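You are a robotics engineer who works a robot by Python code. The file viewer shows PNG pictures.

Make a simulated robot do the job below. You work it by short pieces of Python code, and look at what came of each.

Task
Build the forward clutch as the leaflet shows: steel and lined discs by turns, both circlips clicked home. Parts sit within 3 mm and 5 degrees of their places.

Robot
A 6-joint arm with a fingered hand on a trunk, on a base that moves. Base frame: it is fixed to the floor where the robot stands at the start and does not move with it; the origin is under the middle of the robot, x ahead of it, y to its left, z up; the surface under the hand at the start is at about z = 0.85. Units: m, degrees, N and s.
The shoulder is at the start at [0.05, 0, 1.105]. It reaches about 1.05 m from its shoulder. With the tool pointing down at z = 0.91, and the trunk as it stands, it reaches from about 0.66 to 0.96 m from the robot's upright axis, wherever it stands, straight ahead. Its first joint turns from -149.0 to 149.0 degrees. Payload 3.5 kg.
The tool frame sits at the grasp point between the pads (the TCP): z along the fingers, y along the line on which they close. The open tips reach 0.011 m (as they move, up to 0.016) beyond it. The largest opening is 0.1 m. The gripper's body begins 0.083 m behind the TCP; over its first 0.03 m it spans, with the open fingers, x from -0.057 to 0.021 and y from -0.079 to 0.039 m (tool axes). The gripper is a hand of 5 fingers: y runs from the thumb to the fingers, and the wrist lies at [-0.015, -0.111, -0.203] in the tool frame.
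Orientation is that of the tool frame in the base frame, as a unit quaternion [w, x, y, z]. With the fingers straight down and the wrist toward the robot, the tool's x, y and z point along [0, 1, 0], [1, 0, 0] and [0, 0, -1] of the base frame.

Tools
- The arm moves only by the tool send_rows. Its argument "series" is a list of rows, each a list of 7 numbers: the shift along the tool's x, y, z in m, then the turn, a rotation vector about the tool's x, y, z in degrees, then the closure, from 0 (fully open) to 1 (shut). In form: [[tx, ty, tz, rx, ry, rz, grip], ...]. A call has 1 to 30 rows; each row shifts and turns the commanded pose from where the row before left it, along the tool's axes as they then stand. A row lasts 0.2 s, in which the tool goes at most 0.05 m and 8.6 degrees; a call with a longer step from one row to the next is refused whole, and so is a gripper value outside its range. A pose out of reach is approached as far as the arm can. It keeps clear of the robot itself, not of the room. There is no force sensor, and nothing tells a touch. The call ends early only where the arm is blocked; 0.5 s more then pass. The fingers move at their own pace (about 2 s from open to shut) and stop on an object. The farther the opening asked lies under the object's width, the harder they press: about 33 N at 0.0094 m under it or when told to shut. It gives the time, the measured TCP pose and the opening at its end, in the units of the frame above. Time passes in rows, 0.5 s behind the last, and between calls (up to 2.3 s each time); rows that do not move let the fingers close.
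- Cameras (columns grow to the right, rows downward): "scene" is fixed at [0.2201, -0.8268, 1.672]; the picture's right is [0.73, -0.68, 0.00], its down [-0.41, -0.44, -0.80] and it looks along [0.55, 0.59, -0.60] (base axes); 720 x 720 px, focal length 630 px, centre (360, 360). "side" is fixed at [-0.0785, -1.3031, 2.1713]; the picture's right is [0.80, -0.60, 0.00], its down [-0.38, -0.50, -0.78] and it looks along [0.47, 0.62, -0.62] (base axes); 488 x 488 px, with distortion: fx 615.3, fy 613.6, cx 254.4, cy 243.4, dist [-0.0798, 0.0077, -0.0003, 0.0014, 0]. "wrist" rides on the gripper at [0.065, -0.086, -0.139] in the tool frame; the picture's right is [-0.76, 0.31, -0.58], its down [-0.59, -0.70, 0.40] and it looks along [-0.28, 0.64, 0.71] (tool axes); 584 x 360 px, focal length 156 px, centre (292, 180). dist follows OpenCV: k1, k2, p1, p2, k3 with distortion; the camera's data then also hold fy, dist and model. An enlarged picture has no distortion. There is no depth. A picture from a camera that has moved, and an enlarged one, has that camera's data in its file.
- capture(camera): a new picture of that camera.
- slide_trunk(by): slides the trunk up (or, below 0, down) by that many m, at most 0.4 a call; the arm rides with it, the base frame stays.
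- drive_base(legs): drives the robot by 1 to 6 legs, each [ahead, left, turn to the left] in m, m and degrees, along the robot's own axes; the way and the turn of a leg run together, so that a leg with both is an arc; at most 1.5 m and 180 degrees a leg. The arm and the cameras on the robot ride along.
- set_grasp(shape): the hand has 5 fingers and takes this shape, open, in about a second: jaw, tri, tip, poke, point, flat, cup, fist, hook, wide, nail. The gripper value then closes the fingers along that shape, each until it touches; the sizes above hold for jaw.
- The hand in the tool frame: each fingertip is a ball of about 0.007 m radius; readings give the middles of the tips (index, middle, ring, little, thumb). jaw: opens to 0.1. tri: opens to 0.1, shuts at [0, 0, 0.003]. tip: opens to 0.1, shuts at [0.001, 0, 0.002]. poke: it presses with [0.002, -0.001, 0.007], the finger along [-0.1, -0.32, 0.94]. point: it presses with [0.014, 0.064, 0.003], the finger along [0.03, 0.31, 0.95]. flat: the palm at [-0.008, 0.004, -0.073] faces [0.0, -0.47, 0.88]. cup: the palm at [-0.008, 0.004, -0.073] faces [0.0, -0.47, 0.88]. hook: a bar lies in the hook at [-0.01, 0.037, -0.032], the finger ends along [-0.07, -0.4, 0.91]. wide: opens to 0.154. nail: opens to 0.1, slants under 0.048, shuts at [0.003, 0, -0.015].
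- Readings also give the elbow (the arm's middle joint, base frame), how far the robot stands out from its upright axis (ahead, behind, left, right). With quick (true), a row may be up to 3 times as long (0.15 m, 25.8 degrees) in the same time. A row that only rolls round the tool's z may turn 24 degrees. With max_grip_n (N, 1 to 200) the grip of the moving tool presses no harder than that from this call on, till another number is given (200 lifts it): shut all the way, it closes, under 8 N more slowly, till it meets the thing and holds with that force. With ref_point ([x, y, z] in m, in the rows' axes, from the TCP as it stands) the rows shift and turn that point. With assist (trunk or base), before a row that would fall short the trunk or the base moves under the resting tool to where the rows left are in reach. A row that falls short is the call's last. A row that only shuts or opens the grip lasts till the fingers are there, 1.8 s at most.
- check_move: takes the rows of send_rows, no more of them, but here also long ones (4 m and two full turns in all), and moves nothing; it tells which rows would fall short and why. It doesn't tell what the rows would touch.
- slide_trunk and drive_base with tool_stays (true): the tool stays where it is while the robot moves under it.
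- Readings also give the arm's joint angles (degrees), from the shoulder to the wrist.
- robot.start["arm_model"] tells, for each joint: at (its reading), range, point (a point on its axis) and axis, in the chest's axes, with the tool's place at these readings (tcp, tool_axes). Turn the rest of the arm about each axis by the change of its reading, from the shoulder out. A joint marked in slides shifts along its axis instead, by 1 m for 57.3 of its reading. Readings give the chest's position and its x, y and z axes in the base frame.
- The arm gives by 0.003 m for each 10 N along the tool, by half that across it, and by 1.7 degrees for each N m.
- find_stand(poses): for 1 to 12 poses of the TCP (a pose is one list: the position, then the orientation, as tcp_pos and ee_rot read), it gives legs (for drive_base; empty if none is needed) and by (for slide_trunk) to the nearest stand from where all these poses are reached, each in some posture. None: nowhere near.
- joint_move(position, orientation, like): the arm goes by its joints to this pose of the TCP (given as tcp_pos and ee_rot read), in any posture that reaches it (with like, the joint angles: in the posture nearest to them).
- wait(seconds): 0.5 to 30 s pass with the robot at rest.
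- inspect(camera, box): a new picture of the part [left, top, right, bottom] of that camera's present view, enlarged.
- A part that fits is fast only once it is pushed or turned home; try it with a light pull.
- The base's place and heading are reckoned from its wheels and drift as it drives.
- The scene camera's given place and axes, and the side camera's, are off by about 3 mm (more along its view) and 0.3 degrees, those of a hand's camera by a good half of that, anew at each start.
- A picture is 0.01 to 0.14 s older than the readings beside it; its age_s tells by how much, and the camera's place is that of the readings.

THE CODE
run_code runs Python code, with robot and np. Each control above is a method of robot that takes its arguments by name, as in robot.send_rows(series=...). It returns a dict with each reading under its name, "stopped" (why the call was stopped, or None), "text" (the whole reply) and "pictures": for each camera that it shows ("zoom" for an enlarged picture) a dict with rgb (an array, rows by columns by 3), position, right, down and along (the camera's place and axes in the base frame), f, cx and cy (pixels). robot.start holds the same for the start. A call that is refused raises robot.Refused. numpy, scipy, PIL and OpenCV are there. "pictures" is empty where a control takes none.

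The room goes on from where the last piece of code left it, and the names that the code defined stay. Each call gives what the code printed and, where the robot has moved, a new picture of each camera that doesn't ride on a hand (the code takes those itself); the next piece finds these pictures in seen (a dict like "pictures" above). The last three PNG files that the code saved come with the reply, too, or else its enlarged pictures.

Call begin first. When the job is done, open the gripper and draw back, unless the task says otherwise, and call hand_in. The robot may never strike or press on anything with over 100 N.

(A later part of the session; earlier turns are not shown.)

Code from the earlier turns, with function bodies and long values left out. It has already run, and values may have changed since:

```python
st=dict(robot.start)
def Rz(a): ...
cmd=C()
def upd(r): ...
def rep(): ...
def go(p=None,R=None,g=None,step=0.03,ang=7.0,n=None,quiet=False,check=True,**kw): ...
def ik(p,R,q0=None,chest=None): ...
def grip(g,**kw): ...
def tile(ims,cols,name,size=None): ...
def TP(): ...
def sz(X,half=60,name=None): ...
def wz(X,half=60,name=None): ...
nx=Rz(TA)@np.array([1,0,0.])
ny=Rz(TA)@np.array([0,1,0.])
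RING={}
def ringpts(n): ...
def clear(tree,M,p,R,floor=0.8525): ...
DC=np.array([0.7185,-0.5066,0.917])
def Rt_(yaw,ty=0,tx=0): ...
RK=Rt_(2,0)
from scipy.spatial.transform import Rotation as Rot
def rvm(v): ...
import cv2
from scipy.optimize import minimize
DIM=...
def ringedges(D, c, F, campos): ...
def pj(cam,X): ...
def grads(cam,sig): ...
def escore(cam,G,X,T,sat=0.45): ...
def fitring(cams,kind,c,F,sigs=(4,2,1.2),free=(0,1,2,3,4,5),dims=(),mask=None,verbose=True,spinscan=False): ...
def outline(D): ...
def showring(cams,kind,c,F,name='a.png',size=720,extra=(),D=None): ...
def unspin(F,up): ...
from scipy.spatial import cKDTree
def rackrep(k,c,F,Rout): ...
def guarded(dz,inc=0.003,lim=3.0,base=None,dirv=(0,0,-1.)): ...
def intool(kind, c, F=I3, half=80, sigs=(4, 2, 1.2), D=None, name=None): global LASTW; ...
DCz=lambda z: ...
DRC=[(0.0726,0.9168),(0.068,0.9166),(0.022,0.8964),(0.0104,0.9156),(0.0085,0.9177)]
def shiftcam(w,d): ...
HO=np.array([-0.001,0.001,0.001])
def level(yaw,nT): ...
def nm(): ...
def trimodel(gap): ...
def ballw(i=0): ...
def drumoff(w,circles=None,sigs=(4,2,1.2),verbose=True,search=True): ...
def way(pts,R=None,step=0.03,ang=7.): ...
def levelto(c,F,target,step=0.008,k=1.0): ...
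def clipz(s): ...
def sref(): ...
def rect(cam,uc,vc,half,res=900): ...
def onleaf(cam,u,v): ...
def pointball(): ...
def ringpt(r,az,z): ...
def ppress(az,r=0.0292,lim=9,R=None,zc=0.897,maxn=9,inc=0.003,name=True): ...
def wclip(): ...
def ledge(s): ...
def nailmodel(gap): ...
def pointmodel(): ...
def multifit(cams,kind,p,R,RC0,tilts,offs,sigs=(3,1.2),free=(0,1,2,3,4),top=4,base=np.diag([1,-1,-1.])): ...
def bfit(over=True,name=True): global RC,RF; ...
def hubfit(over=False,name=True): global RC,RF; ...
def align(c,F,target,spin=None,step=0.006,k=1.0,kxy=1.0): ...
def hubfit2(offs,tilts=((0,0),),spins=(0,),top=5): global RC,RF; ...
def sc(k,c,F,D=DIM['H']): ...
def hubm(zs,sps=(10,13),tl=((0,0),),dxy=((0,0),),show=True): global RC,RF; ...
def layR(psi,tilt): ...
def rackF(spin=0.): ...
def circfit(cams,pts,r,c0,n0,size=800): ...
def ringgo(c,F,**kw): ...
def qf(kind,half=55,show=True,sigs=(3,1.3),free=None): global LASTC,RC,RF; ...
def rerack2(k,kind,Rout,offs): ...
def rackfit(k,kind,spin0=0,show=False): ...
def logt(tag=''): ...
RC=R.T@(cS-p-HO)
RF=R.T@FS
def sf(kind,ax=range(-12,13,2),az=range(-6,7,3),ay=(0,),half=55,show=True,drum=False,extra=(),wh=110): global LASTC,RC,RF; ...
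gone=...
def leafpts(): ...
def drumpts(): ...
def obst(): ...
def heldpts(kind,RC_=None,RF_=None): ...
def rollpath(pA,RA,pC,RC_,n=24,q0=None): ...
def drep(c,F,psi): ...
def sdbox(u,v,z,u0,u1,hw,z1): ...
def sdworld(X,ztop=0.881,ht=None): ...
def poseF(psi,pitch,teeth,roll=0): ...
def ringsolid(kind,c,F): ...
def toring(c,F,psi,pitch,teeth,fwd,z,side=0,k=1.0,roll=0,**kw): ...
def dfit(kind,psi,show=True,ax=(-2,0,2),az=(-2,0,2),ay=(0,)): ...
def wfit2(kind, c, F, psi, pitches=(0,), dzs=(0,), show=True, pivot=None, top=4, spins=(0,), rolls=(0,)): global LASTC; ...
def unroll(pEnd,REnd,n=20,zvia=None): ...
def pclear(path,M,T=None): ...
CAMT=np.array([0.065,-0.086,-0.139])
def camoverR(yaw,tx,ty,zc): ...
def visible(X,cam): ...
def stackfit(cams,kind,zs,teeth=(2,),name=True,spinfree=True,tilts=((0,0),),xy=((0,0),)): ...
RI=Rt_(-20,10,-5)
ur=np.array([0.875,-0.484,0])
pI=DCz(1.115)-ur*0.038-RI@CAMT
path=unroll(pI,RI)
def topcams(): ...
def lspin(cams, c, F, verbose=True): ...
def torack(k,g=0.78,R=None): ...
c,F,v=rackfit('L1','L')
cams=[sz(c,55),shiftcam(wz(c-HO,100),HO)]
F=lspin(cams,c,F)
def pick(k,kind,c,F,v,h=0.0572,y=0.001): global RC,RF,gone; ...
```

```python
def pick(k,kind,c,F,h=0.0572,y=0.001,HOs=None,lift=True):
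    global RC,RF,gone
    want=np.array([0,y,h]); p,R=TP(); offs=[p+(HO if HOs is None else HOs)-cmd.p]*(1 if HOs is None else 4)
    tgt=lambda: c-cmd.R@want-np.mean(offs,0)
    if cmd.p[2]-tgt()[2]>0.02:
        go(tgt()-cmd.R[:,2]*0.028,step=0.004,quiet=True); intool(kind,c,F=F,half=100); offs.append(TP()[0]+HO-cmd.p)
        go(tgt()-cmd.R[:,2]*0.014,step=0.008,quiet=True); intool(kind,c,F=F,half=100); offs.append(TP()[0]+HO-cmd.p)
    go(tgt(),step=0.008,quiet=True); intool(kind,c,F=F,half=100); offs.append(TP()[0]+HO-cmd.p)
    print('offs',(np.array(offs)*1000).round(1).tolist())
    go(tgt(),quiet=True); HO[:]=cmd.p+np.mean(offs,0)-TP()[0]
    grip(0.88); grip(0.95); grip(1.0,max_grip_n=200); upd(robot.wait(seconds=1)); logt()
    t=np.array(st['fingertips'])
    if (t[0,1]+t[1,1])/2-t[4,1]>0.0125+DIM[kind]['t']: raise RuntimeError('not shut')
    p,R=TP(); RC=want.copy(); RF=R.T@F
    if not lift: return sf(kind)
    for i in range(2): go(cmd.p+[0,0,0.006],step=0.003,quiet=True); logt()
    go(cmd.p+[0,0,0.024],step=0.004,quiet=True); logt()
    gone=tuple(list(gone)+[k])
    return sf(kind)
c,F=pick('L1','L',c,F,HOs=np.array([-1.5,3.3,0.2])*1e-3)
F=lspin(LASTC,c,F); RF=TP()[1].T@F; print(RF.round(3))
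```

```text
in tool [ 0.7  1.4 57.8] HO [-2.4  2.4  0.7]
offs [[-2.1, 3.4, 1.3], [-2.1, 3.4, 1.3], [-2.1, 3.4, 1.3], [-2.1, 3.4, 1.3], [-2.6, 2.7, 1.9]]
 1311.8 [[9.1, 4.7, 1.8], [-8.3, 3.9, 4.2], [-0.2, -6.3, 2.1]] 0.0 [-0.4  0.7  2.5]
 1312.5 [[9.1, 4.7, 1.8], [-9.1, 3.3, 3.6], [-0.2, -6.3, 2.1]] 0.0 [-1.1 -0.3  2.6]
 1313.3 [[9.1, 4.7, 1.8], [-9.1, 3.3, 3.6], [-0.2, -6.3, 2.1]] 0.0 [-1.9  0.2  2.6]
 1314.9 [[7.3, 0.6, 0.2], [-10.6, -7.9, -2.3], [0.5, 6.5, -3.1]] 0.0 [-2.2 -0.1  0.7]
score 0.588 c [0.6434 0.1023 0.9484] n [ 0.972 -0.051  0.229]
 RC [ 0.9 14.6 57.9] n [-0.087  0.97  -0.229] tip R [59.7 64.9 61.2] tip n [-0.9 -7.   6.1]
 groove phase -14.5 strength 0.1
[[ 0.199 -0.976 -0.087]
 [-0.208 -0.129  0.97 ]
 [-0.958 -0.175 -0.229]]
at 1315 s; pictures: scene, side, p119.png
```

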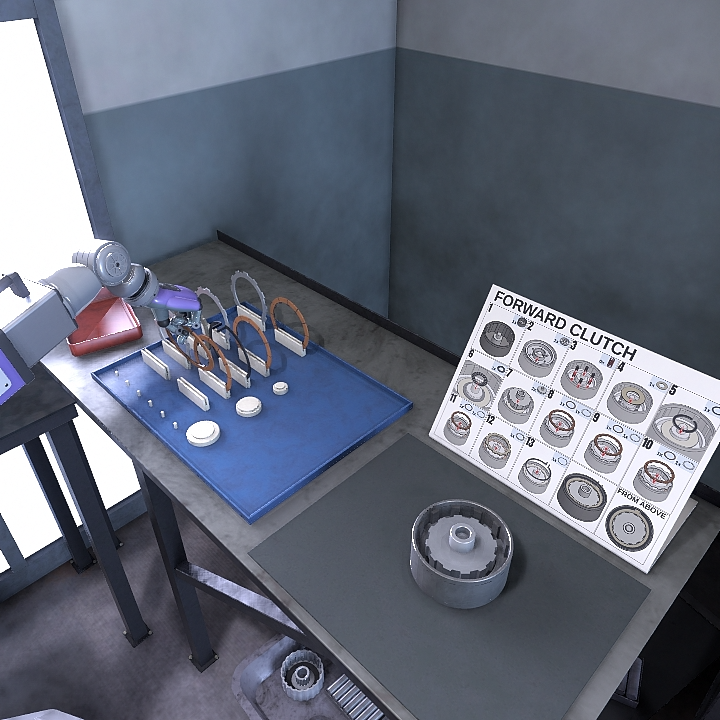

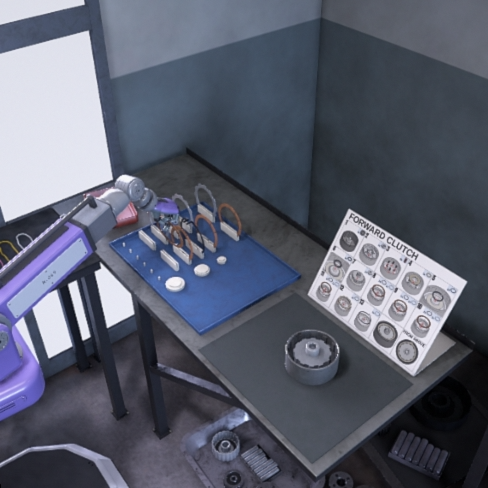

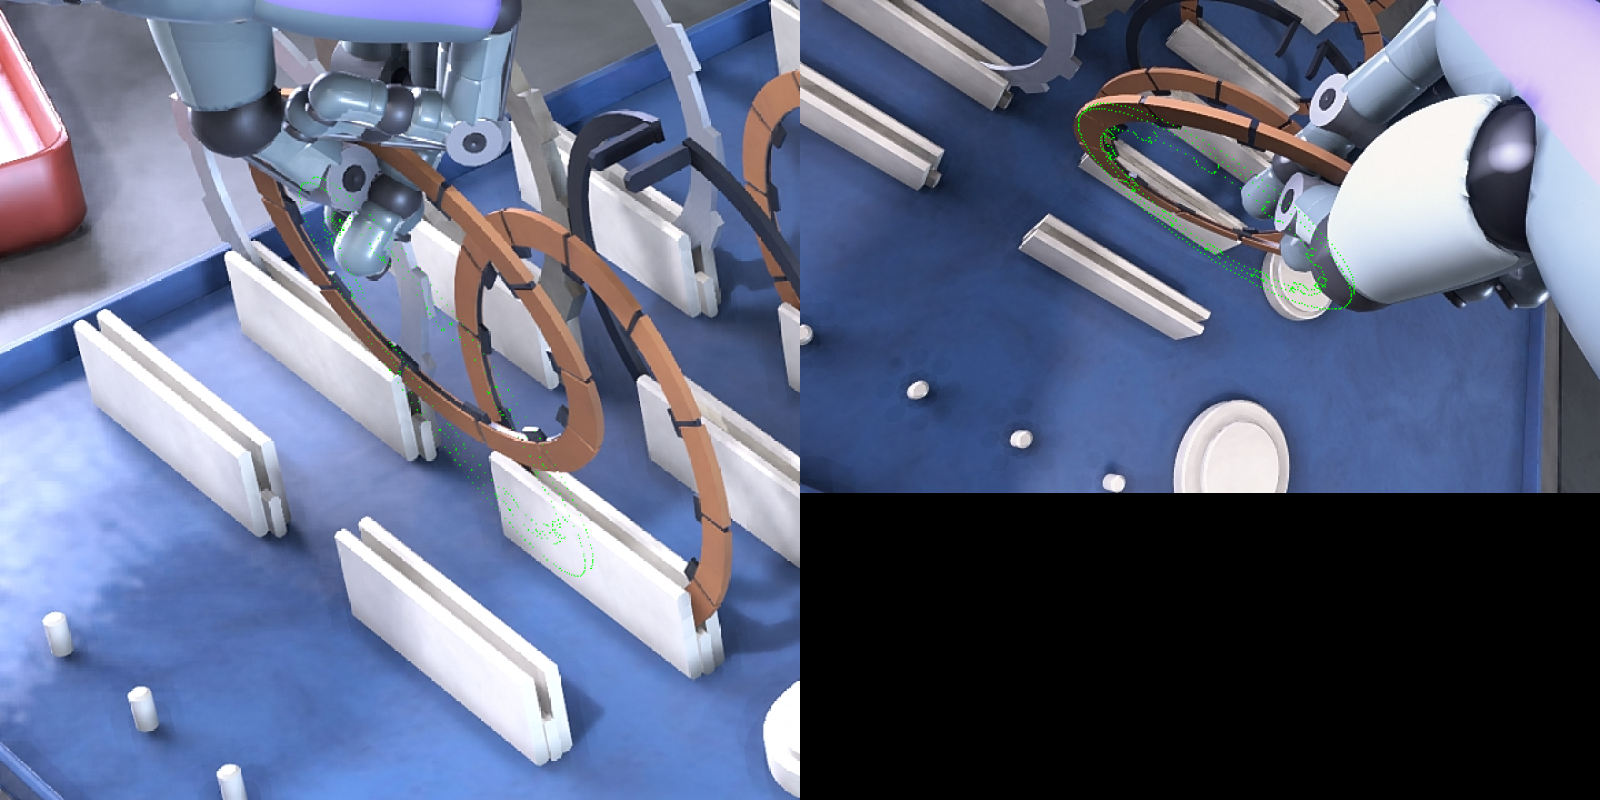

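```python
cams=LASTC
ps=[(262,190),(300,265),(345,325),(405,385),(470,432),(540,470),(585,462),(603,420),(590,365),(560,310),(525,255),(470,205),(410,160)]
pw=[(560,175),(490,140),(420,110),(350,95),(300,98),(276,118),(285,155),(325,195),(385,225),(440,242)]
p,R=TP()
c3,n3=circfit(cams,[ps,pw],0.0625,p+np.array([0.02,0,-0.04]),np.array([0.93,0.0,0.35]))
F3=unspin(np.c_[[0,0,1.],[0,1,0],n3],np.array([0,0,1.]))
c,F,_=fitring(cams,'L',c3,F3,free=(0,1,2,3,4)); F=lspin(cams,c,F); c,F,_=fitring(cams,'L',c,F,free=(0,1,2,3,4),sigs=(2,1.2))
RC=R.T@(c-p-HO); RF=R.T@F; print((RC*1000).round(1),RF.round(3))
showring(cams,'L',c,F,name=nm(),size=800)
tl=((np.array(st['fingertips'])[[0,1,4]]-RC)@RF*1000); print(tl.round(1),np.hypot(tl[:,0],tl[:,1]).round(1))
```

```text
rms 4.4504409322754235
ring c [0.642  0.1027 0.9796] n [0.965 0.165 0.204] score 0.701 {}
 groove phase 2.6 strength 5.5
ring c [0.6426 0.1033 0.9792] n [0.965 0.164 0.206] score 0.713 {}
[ 2.  13.8 27.1] [[-0.075 -0.989  0.128]
 [-0.198  0.14   0.97 ]
 [-0.977  0.048 -0.206]]
[[ 28.5  -8.4  -6.6]
 [ 34.    8.  -16.6]
 [ 31.1  -1.   -1. ]] [29.7 34.9 31.1]
at 1315 s; pictures: p120.png
```

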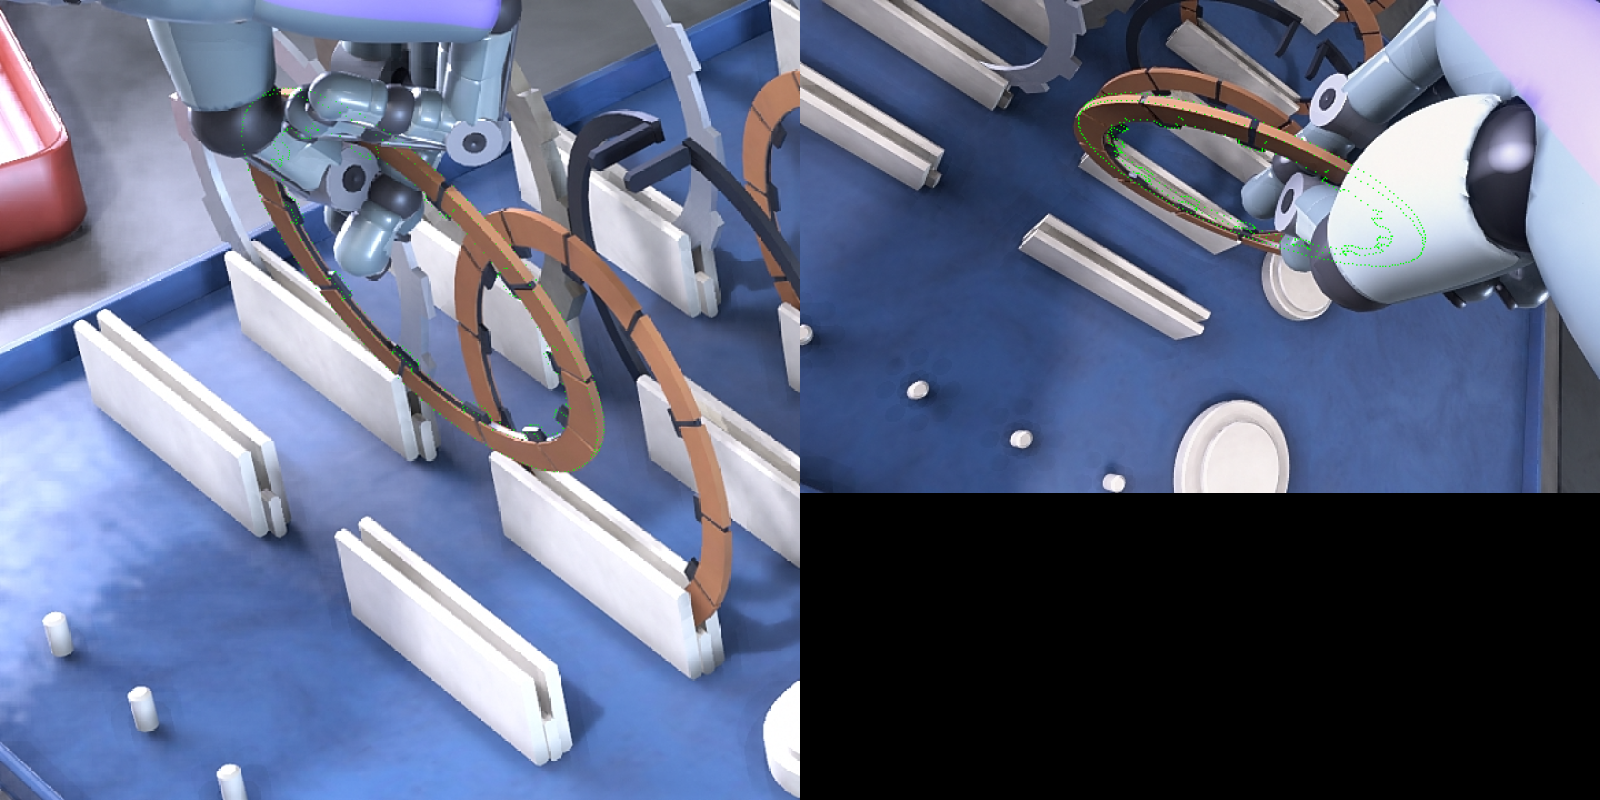

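```python
RING['L1']=np.array([0.6308,0.1012,0.914])
def uprF(F):  # same spin, normal along the rack
    ax=np.cross(F[:,2],nx); return Rot.from_rotvec(ax/np.linalg.norm(ax)*np.arcsin(np.linalg.norm(ax))).as_matrix()@F
Fg=uprF(F); Rg=Fg@RF.T; pg=RING['L1']+[0,0,0.045]-Rg@RC; print(pg,ik(pg,Rg)[0].round(1), clear(obst(),trimodel(0),pg-[0,0,0.03],Rg))
ringgo(RING['L1']+[0,0,0.045],Fg,step=0.006,ang=2)
c,F=sf('L',ax=range(-12,13,3),az=range(-9,10,3)); rackrep('L1',c,F,0.0625)
```

```text
[0.6228 0.1004 0.9884] [-17.5 100.2   0.    6.5 -10.4 -77.3  22.8] 0.019776396233697577
t 1317.0 tcp [0.6258 0.0971 0.9885] err mm [-0.1 -0.3  0.7] rot err [ 0.   -0.15  0.42] gap 0.0 q [-17.0, 100.3, 0.0, 6.6, -10.1, -77.2, 22.1] trunk [-0.6, 0.11] stop None
score 0.743 c [0.6319 0.1002 0.9573] n [ 0.999  0.043 -0.015]
 RC [ 1.1 14.3 28.8] n [ 0.134  0.973 -0.19 ] tip R [31.5 36.  32.8] tip n [ -7.  -17.2  -1.6]
bottom: across 0.2 along -1.0 above slot top 16.8; tilt -0.9 twist 0.4 spin -4.0
at 1317 s; pictures: scene, side, p121.png
```

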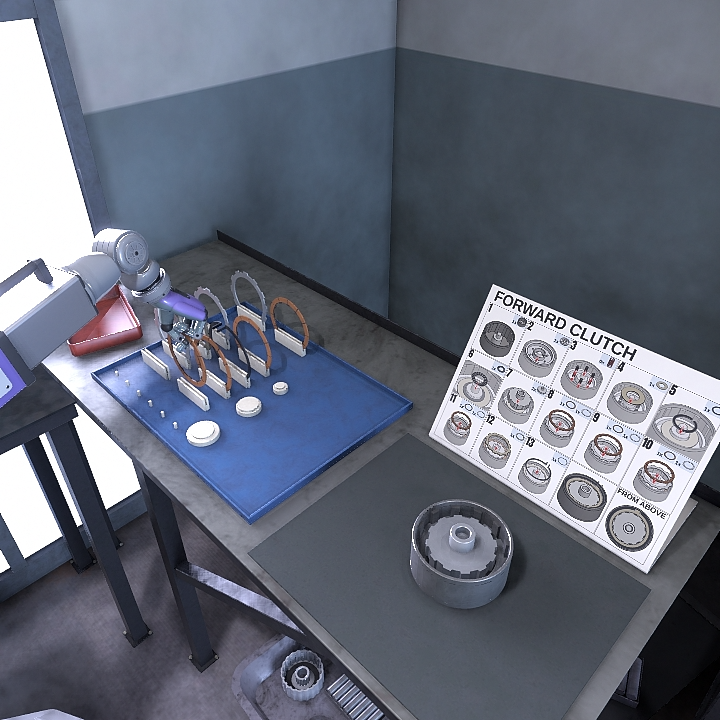

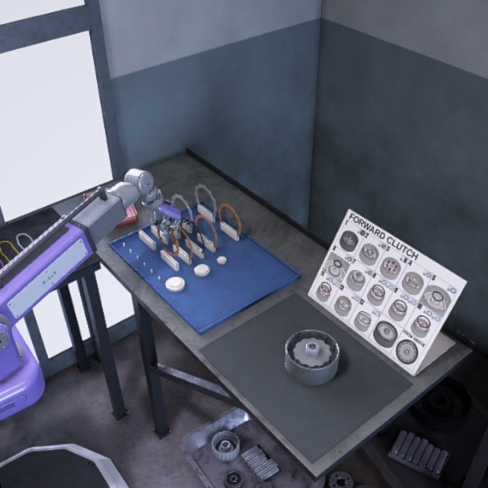

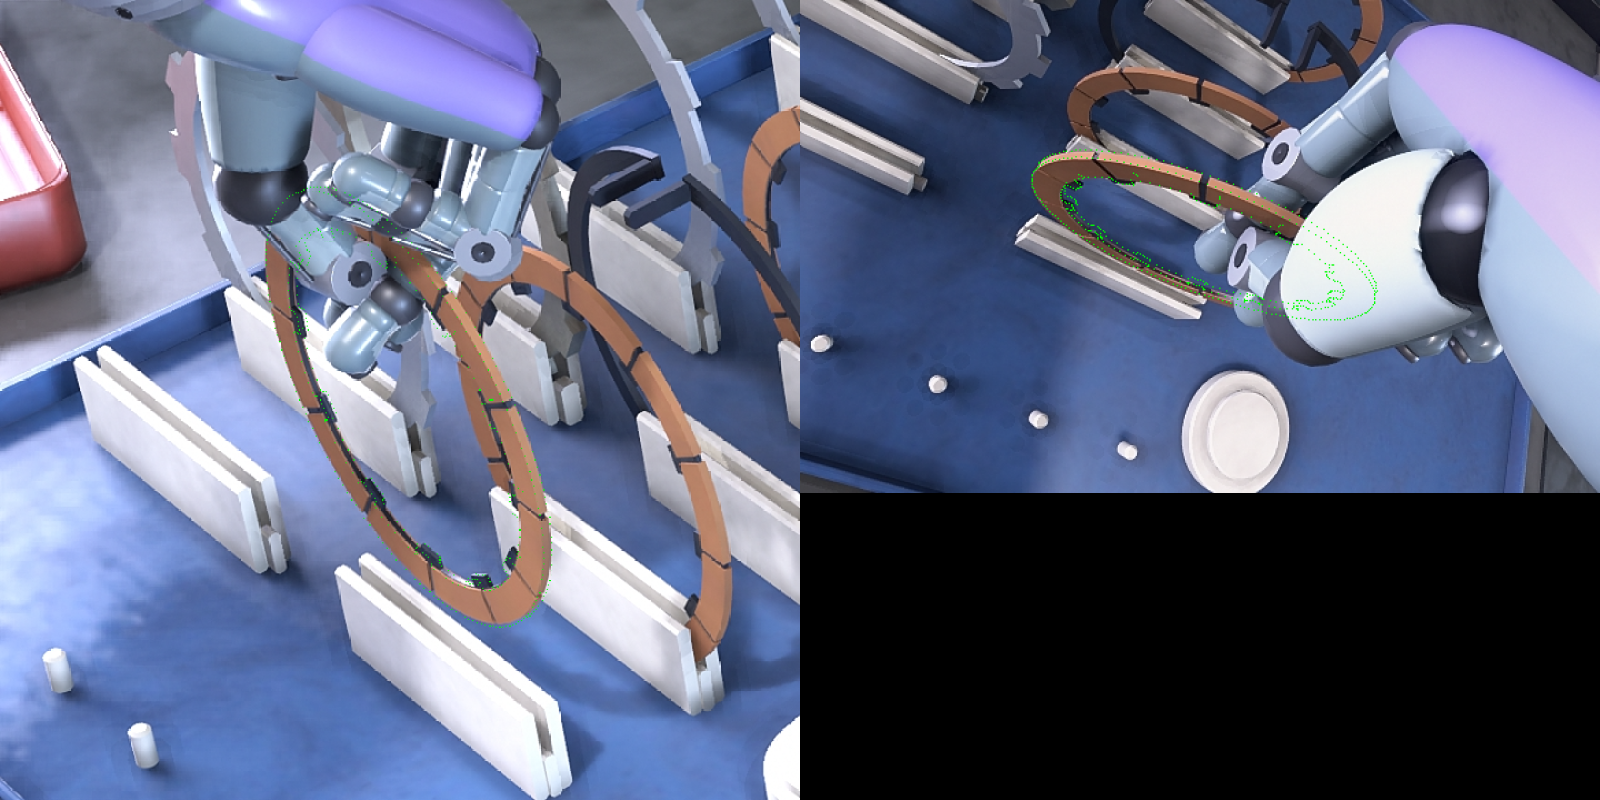

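```python
go(cmd.p+[0,0,-0.011]-nx*0.0003,step=0.004,quiet=True)
print(rerack2('L1','L',0.0625,(0.0,-0.0008,0.0008,-0.0015,0.0015)))
c,F=qf('L'); rackrep('L1',c,F,0.0625)
```

```text
ring c [0.6328 0.1009 0.9464] n [0.999 0.04  0.005] score 0.725 {}
 RC [ 1.3 15.7 29.4] tips in ring [[31.0, -9.7, -7.8], [36.7, 6.7, -17.8], [33.6, -2.3, -2.2]]
ring c [0.6308 0.0996 0.9469] n [0.999 0.041 0.013] score 0.717 {}
 RC [ 0.9 15.8 28.5] tips in ring [[30.2, -10.1, -7.7], [35.9, 6.1, -17.8], [32.8, -2.7, -2.2]]
ring c [0.6304 0.0996 0.947 ] n [0.999 0.036 0.016] score 0.706 {}
 RC [ 0.9 16.1 28.1] tips in ring [[29.9, -10.1, -7.9], [35.7, 6.2, -18.0], [32.5, -2.7, -2.4]]
bottom: across 0.6 along -1.6 above slot top 6.5; tilt 0.9 twist 0.0 spin -3.9
free [np.float64(0.1), np.float64(0.1), np.float64(0.3), np.float64(0.1), np.float64(0.5)]
True
ring c [0.6299 0.0995 0.938 ] n [0.998 0.05  0.024] score 0.691 {}
 RC [ 0.2 15.9 27.6] tips in ring [[29.4, -12.5, -7.3], [32.3, 5.5, -15.0], [31.7, -2.7, -0.6]]
bottom: across 0.5 along -1.7 above slot top -2.5; tilt 1.4 twist 0.9 spin -3.9
at 1323 s; pictures: scene, side, p122.png
```

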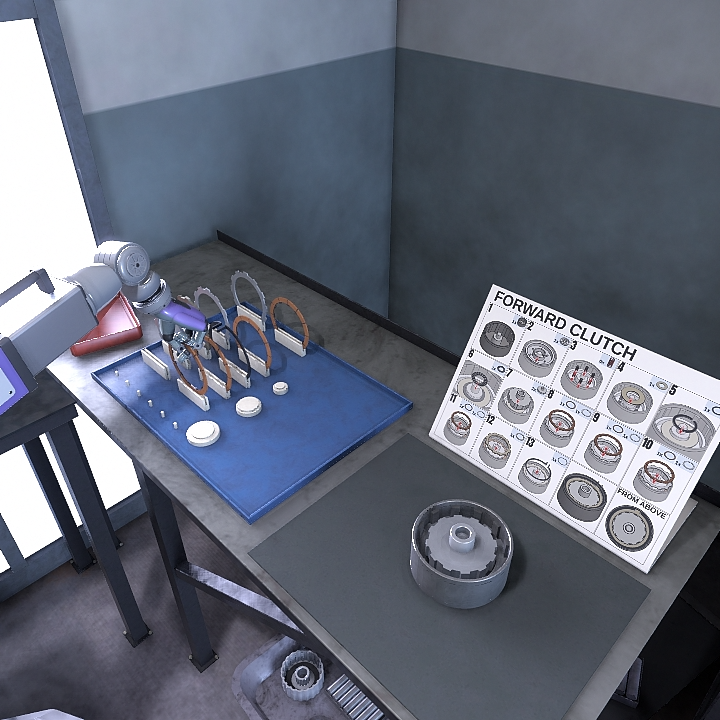

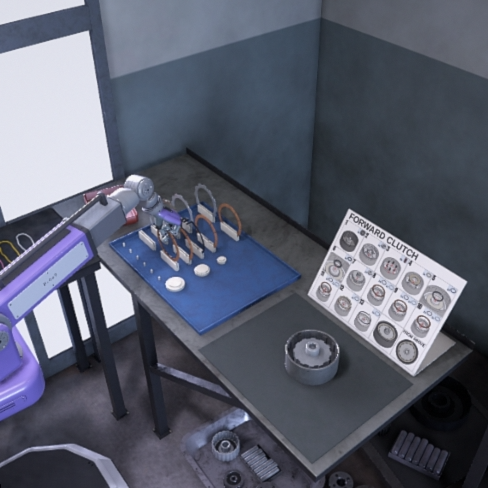

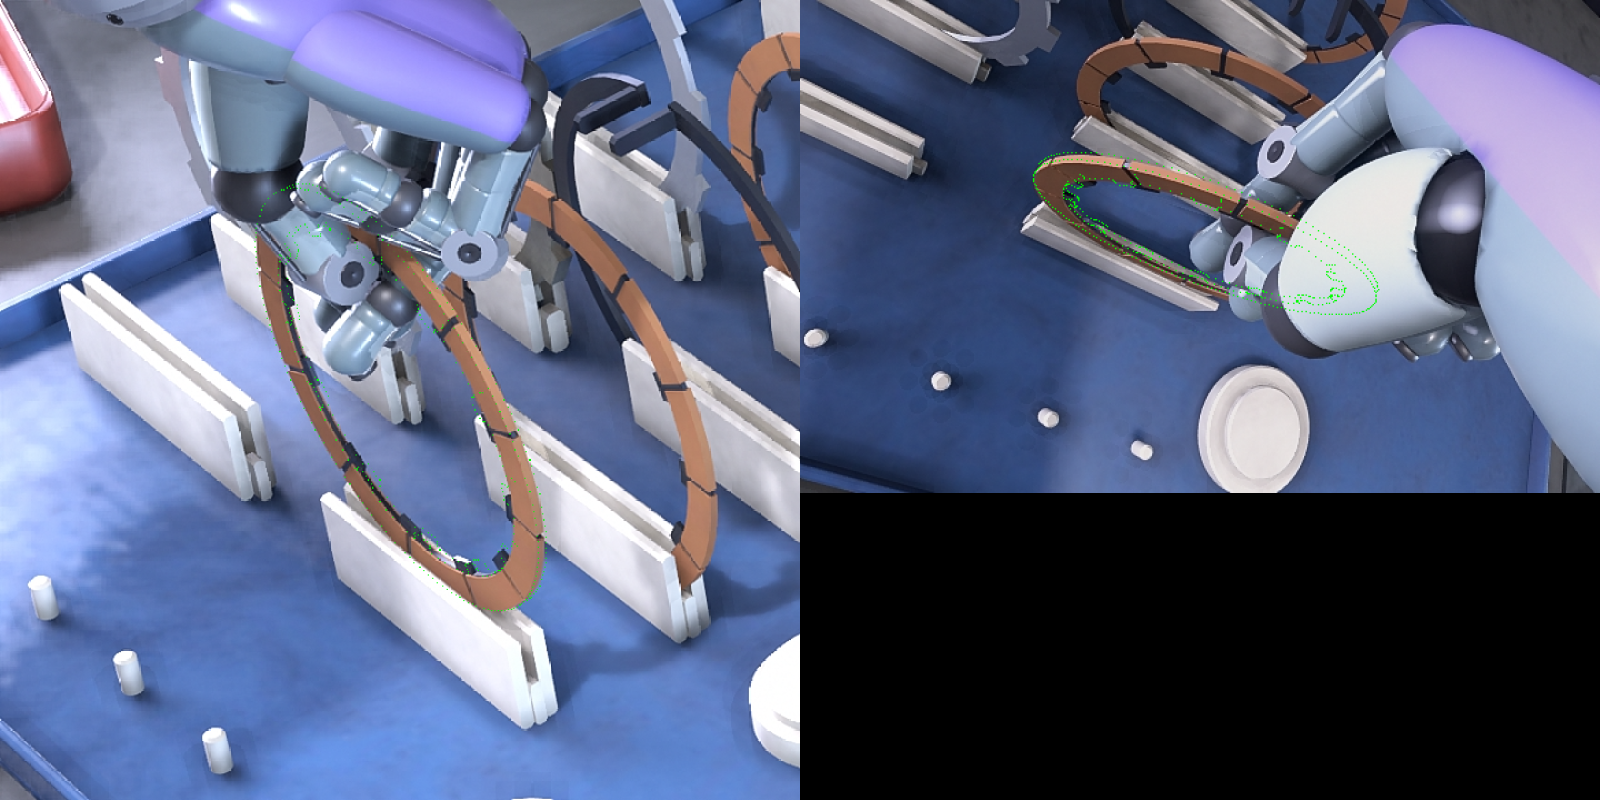

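```python
go(cmd.p-nx*0.0005,quiet=True)
for i in range(3):
    ok=guarded(0.004,inc=0.002,base=2.0,lim=2.5)
    c,F=qf('L',show=(i==2 or not ok)); rackrep('L1',c,F,0.0625)
    if not ok: break
print(clear(obst(),trimodel(0),*TP()))
```

```text
free [np.float64(-0.0), np.float64(-0.8)]
ring c [0.6291 0.0979 0.9354] n [0.998 0.044 0.035] score 0.683 {}
 RC [-0.5 15.4 25.6] tips in ring [[29.1, -12.4, -9.5], [32.1, 3.9, -18.4], [29.2, -3.0, 1.7]]
bottom: across 0.4 along -3.2 above slot top -5.1; tilt 2.0 twist 0.5 spin -4.0
free [np.float64(0.9), np.float64(-0.8)]
ring c [0.629  0.0969 0.9337] n [0.999 0.03  0.033] score 0.710 {}
 RC [-1.8 15.3 23.4] tips in ring [[26.2, -12.7, -8.0], [31.2, 2.6, -19.2], [27.1, -4.4, 2.8]]
bottom: across 0.1 along -4.2 above slot top -6.8; tilt 1.9 twist -0.3 spin -4.0
free [np.float64(-0.2), np.float64(1.1)]
ring c [0.6288 0.0977 0.9316] n [0.999 0.029 0.041] score 0.702 {}
 RC [-1.4 14.5 22.5] tips in ring [[25.3, -13.1, -8.3], [32.0, 3.3, -19.3], [26.7, -2.9, 3.4]]
bottom: across 0.5 along -3.4 above slot top -8.9; tilt 2.4 twist -0.4 spin -4.0
0.02033083461935458
at 1328 s; pictures: scene, side, p123.png
```

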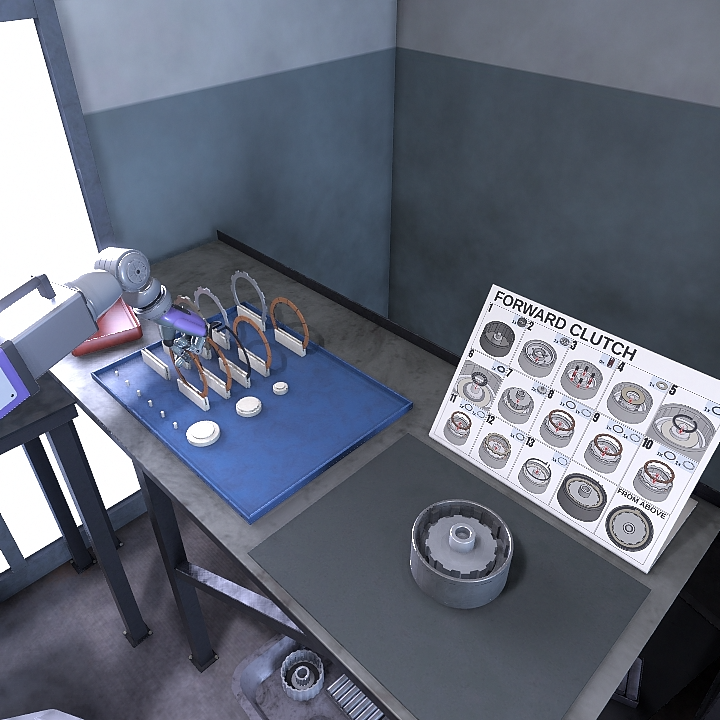

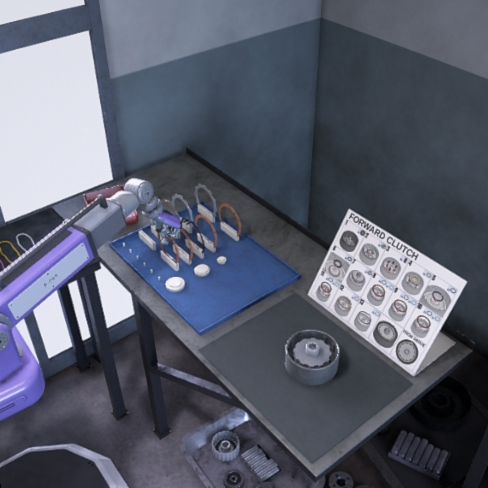

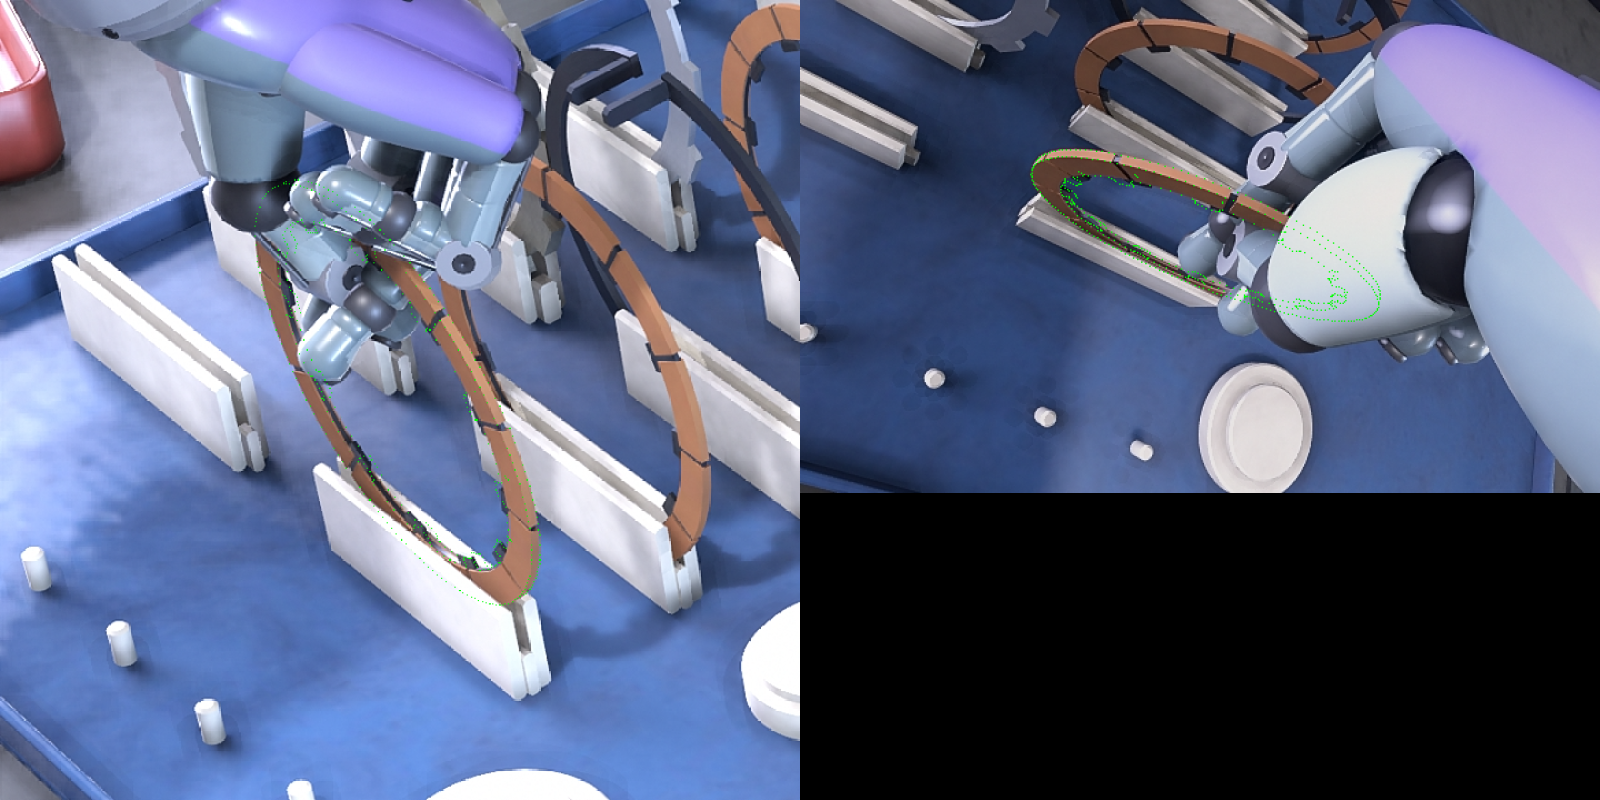

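```python
go(cmd.p+nx*0.004+ny*0.002+[0,0,-0.002],step=0.002,quiet=True)
go(g=0.68,n=6,quiet=True); grip(0.68); logt()
p,R=TP(); cams=[sz(RING['L1']+[0,0,0.015],55),shiftcam(wz(RING['L1']-HO,110),HO)]
c,F,_=fitring(cams,'L',RING['L1'],rackF(),free=(0,1,2,3,4)); rackrep('L1',c,F,0.0625)
showring(cams,'L',c,F,name=nm(),size=800)
```

```text
1360.0 [[8.7, 3.5, 0.1], [-9.7, -0.8, -5.2], [1.2, 7.3, -7.3]] 0.0129 [-2.4 -2.   1.5]
ring c [0.6314 0.0978 0.9148] n [0.999 0.027 0.031] score 0.563 {}
bottom: across 2.4 along -3.4 above slot top -25.6; tilt 1.8 twist -0.5 spin 0.0
at 1361 s; pictures: scene, side, p124.png
```

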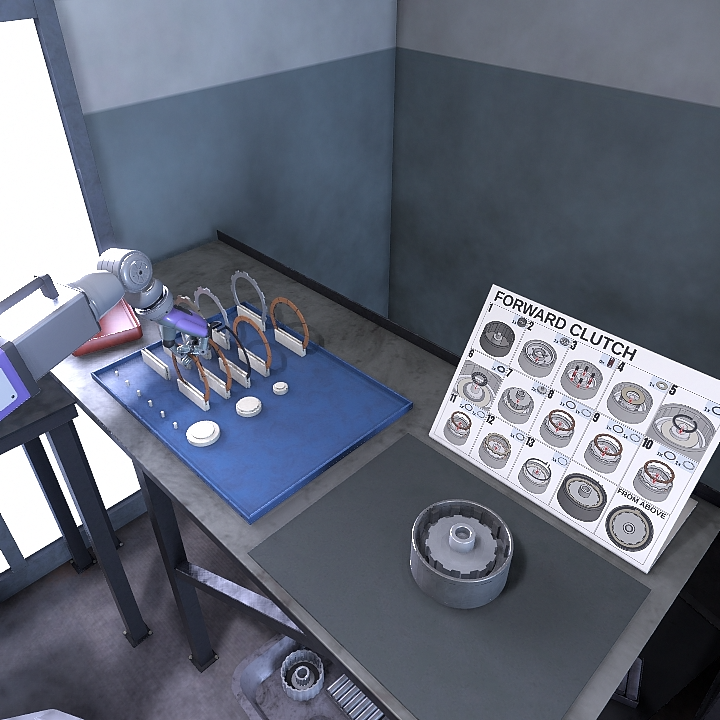

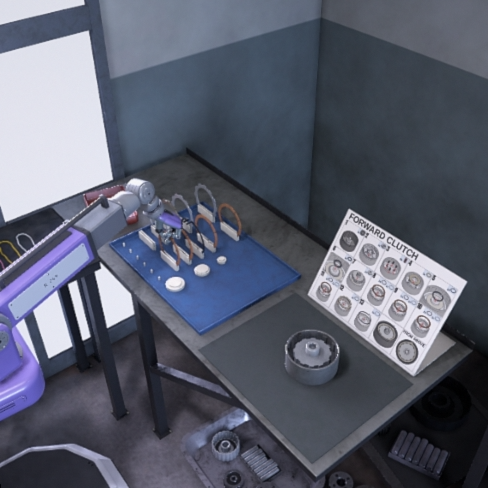

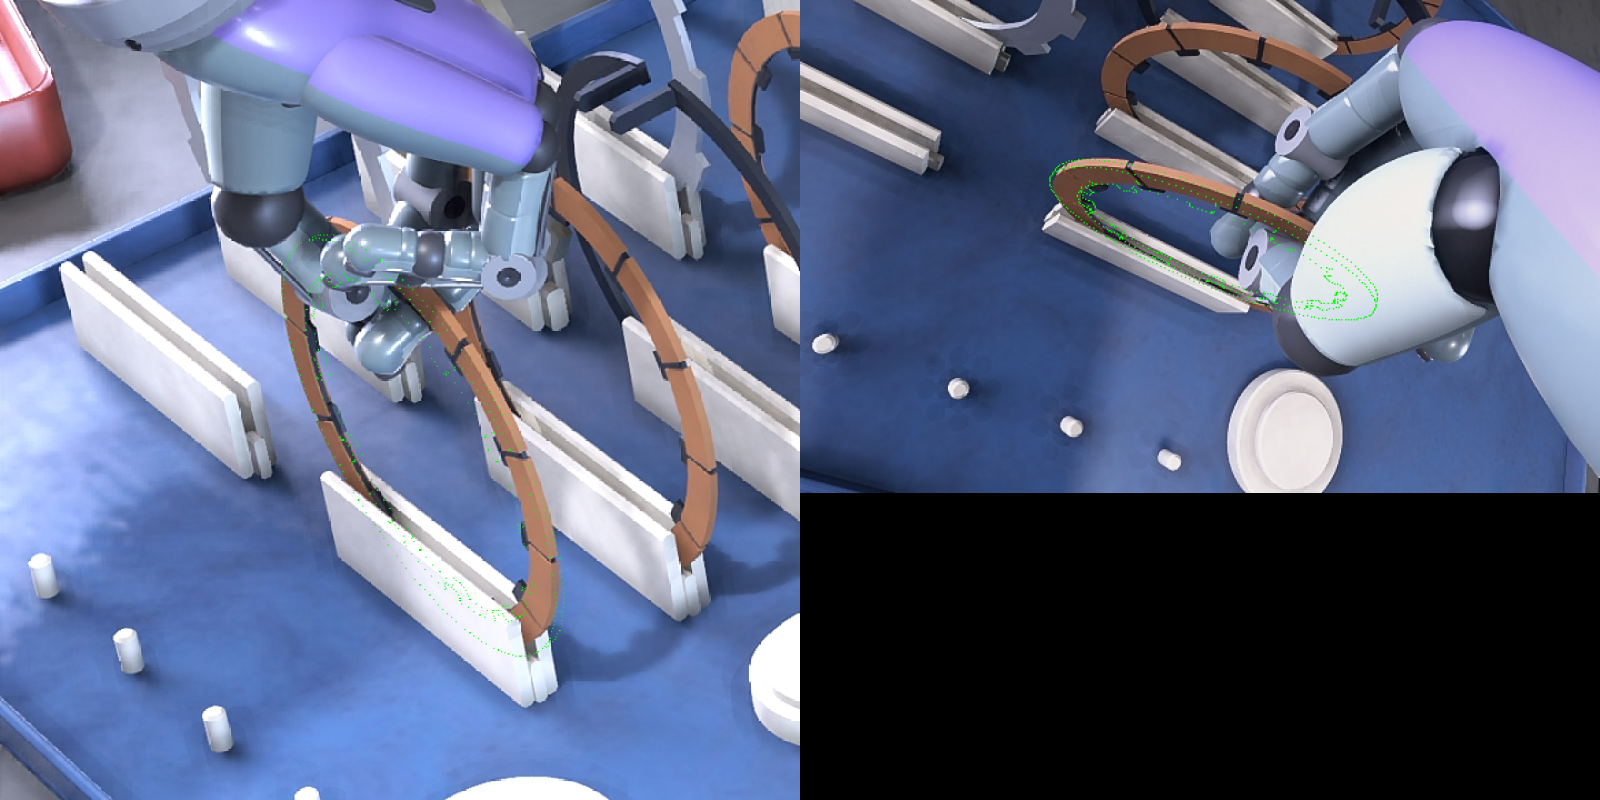

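```python
print(st['text'][:900])
upd(robot.wait(seconds=1)); logt()
p,R=TP(); z2=[sz(p+HO,half=20),wz(p,45)]
tile([k['rgb'] for k in z2],2,nm(),size=800)
```

```text
t: 0.0
tcp_pos: [0.5994, 0.4406, 1.0984]
ee_rot: [0.0, 0.707, 0.707, -0.001]
finger_gap: 0.1001
shape: jaw
fingertips: [[0.0061, 0.0548, 0.0003], [-0.0114, 0.0566, 0.004], [-0.0282, 0.0574, 0.0001], [-0.0423, 0.0537, -0.0207], [-0.0003, -0.0582, 0.0023]]
joint angles: [-44.1, 108.1, 0.0, 9.2, -25.1, -80.6, 42.1]
elbow: [0.418, 0.3596, 1.2708]
trunk travel left (down, up): [-0.6, 0.11]
robot x, y, heading: [-0.0001, -0.002, 0.2]
stands out: [0.67, 0.312, 0.526, 0.31]
chest position: [-0.0, 0.0027, 1.1044]
chest axes: [[1.0, 0.0, -0.0005], [0.0, 1.0, -0.0017], [0.0005, 0.0017, 1.0]]
 1364.0 [[8.7, 3.5, 0.1], [-9.7, -0.8, -5.2], [1.2, 7.3, -7.3]] 0.013 [-2.4 -2.   1.5]
at 1365 s; pictures: scene, side, p125.png
```

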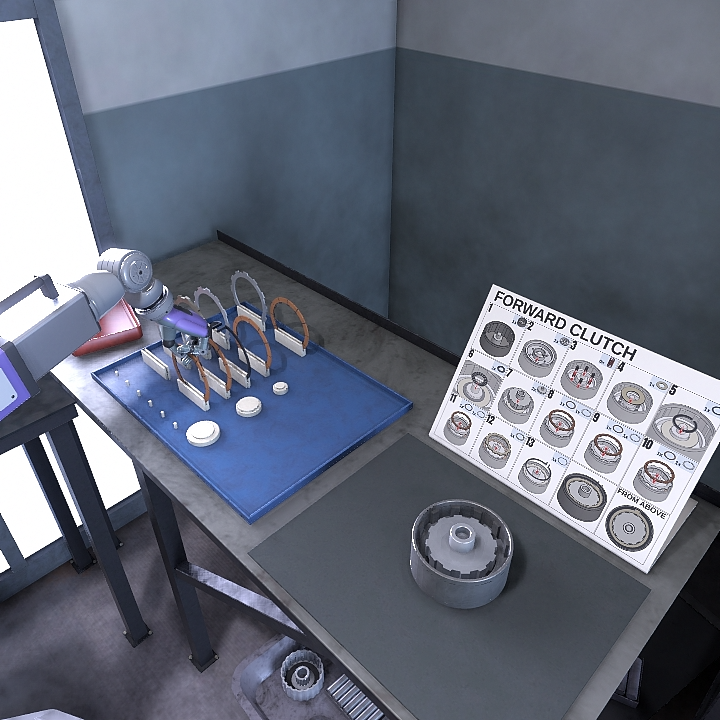

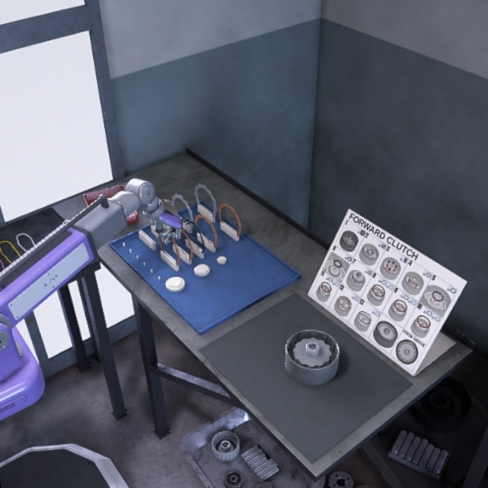

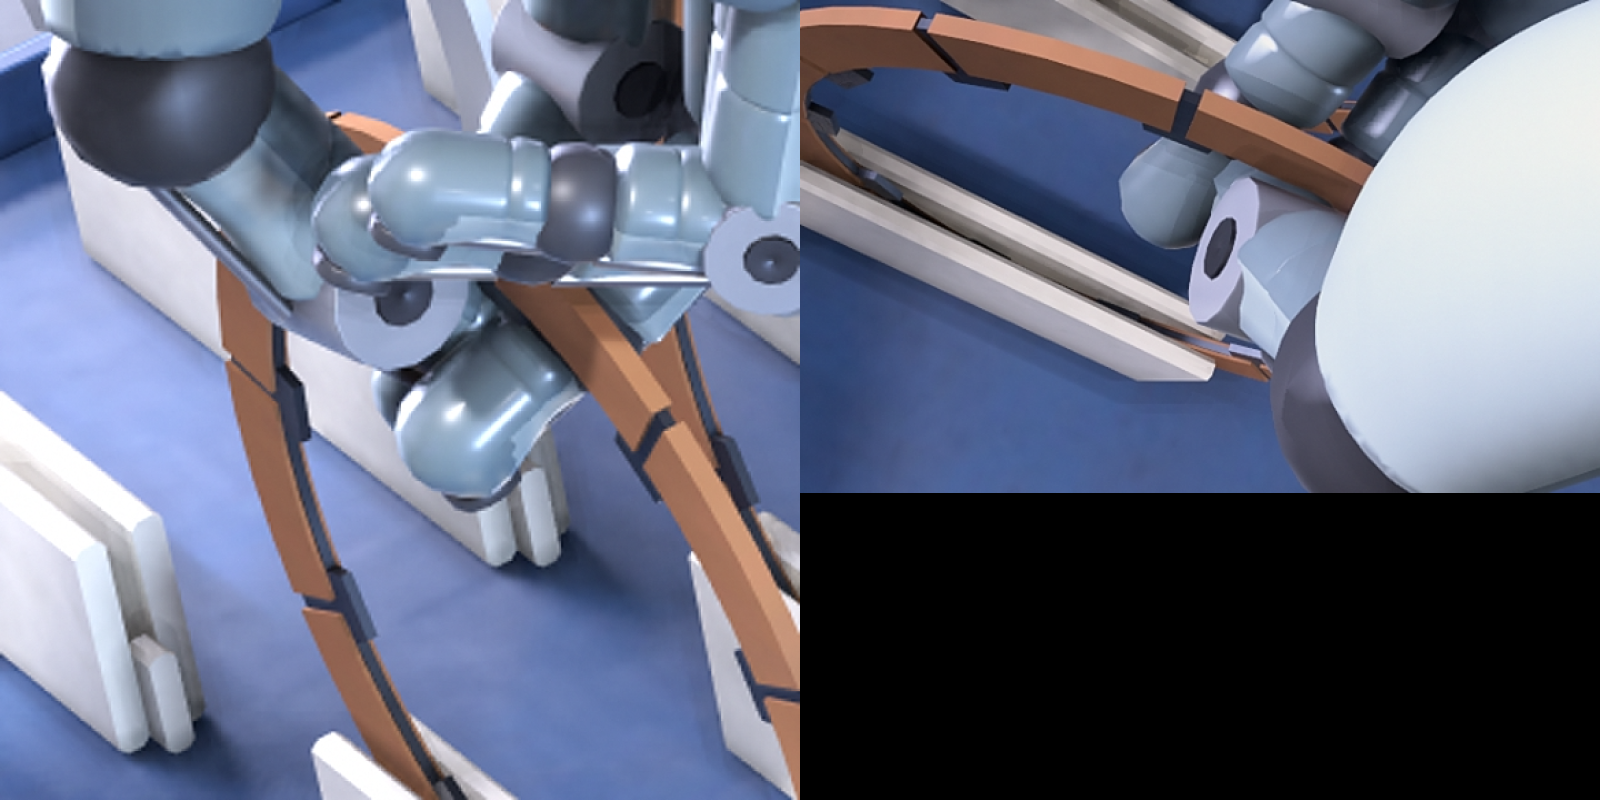

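```python
p,R=TP(); cams=[sz(RING['L1']+[0,0,0.015],55),shiftcam(wz(RING['L1']-HO,110),HO)]
best=None
for dz in (0.003,0.006,0.009,0.012):
    c,F,_=fitring(cams,'L',RING['L1']+[0,-0.002,dz],rackF(),free=(0,1,2,3,4),verbose=False); F=lspin(cams,c,F,False); c,F,_=fitring(cams,'L',c,F,free=(0,1,2,3,4),sigs=(2,1.2))
    s_c=sum(escore(k,grads(k,1.2),*ringedges(DIM['L'],c,F,np.array(k['position']))) for k in cams)
    if best is None or s_c>best[0]: best=(s_c,c,F)
_,c,F=best; rackrep('L1',c,F,0.0625)
top=c+unspin(F,np.array([0,0,1.]))[:,0]*0.057; print('band in tool',(R.T@(top-p-HO)*1000).round(1),'tcp',p+HO)
showring(cams,'L',c,F,name=nm(),size=800)
TL2=cKDTree(ringpts('L2'))
for lean in (0,8,16,22):
    Rn_=Rt_(2,0,0); 
    Q=rvm(ny*(-lean)); Rq=Q@R; pq=top+Q@(p+HO-top)
    print(lean,(Rq[:,2]).round(2),[round(clear(TL2,trimodel(g_),pq,Rq)*1000) for g_ in (30,40,50,60,70)],ik(pq,Rq)[0].round(1))
```

```text
ring c [0.631  0.097  0.9218] n [0.999 0.035 0.014] score 0.643 {}
ring c [0.6307 0.0966 0.9214] n [0.999 0.035 0.012] score 0.656 {}
ring c [0.6308 0.0969 0.921 ] n [0.999 0.036 0.011] score 0.659 {}
ring c [0.6309 0.0969 0.9226] n [0.999 0.033 0.019] score 0.629 {}
bottom: across 0.6 along -4.3 above slot top -19.5; tilt 0.7 twist 0.1 spin -6.4
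band in tool [ -4.1   2.7 -25.3] tcp [0.6227 0.1014 0.9538]
0 [-0.21  0.01 -0.98] [4, -1, -6, -7, -7] [-17.7  96.9   0.    6.2 -10.8 -74.1  24.1]
8 [-0.07  0.01 -1.  ] [6, 2, -2, -6, -7] [-18.4  95.9   0.    4.7 -14.  -65.8  26.6]
16 [ 0.07  0.02 -1.  ] [9, 5, 1, -3, -6] [-19.2  94.5   0.    3.3 -18.  -57.2  30. ]
22 [ 0.17  0.02 -0.98] [11, 7, 3, -1, -5] [-19.7  93.1   0.    2.3 -21.8 -50.6  33.5]
at 1367 s; pictures: p126.png
```

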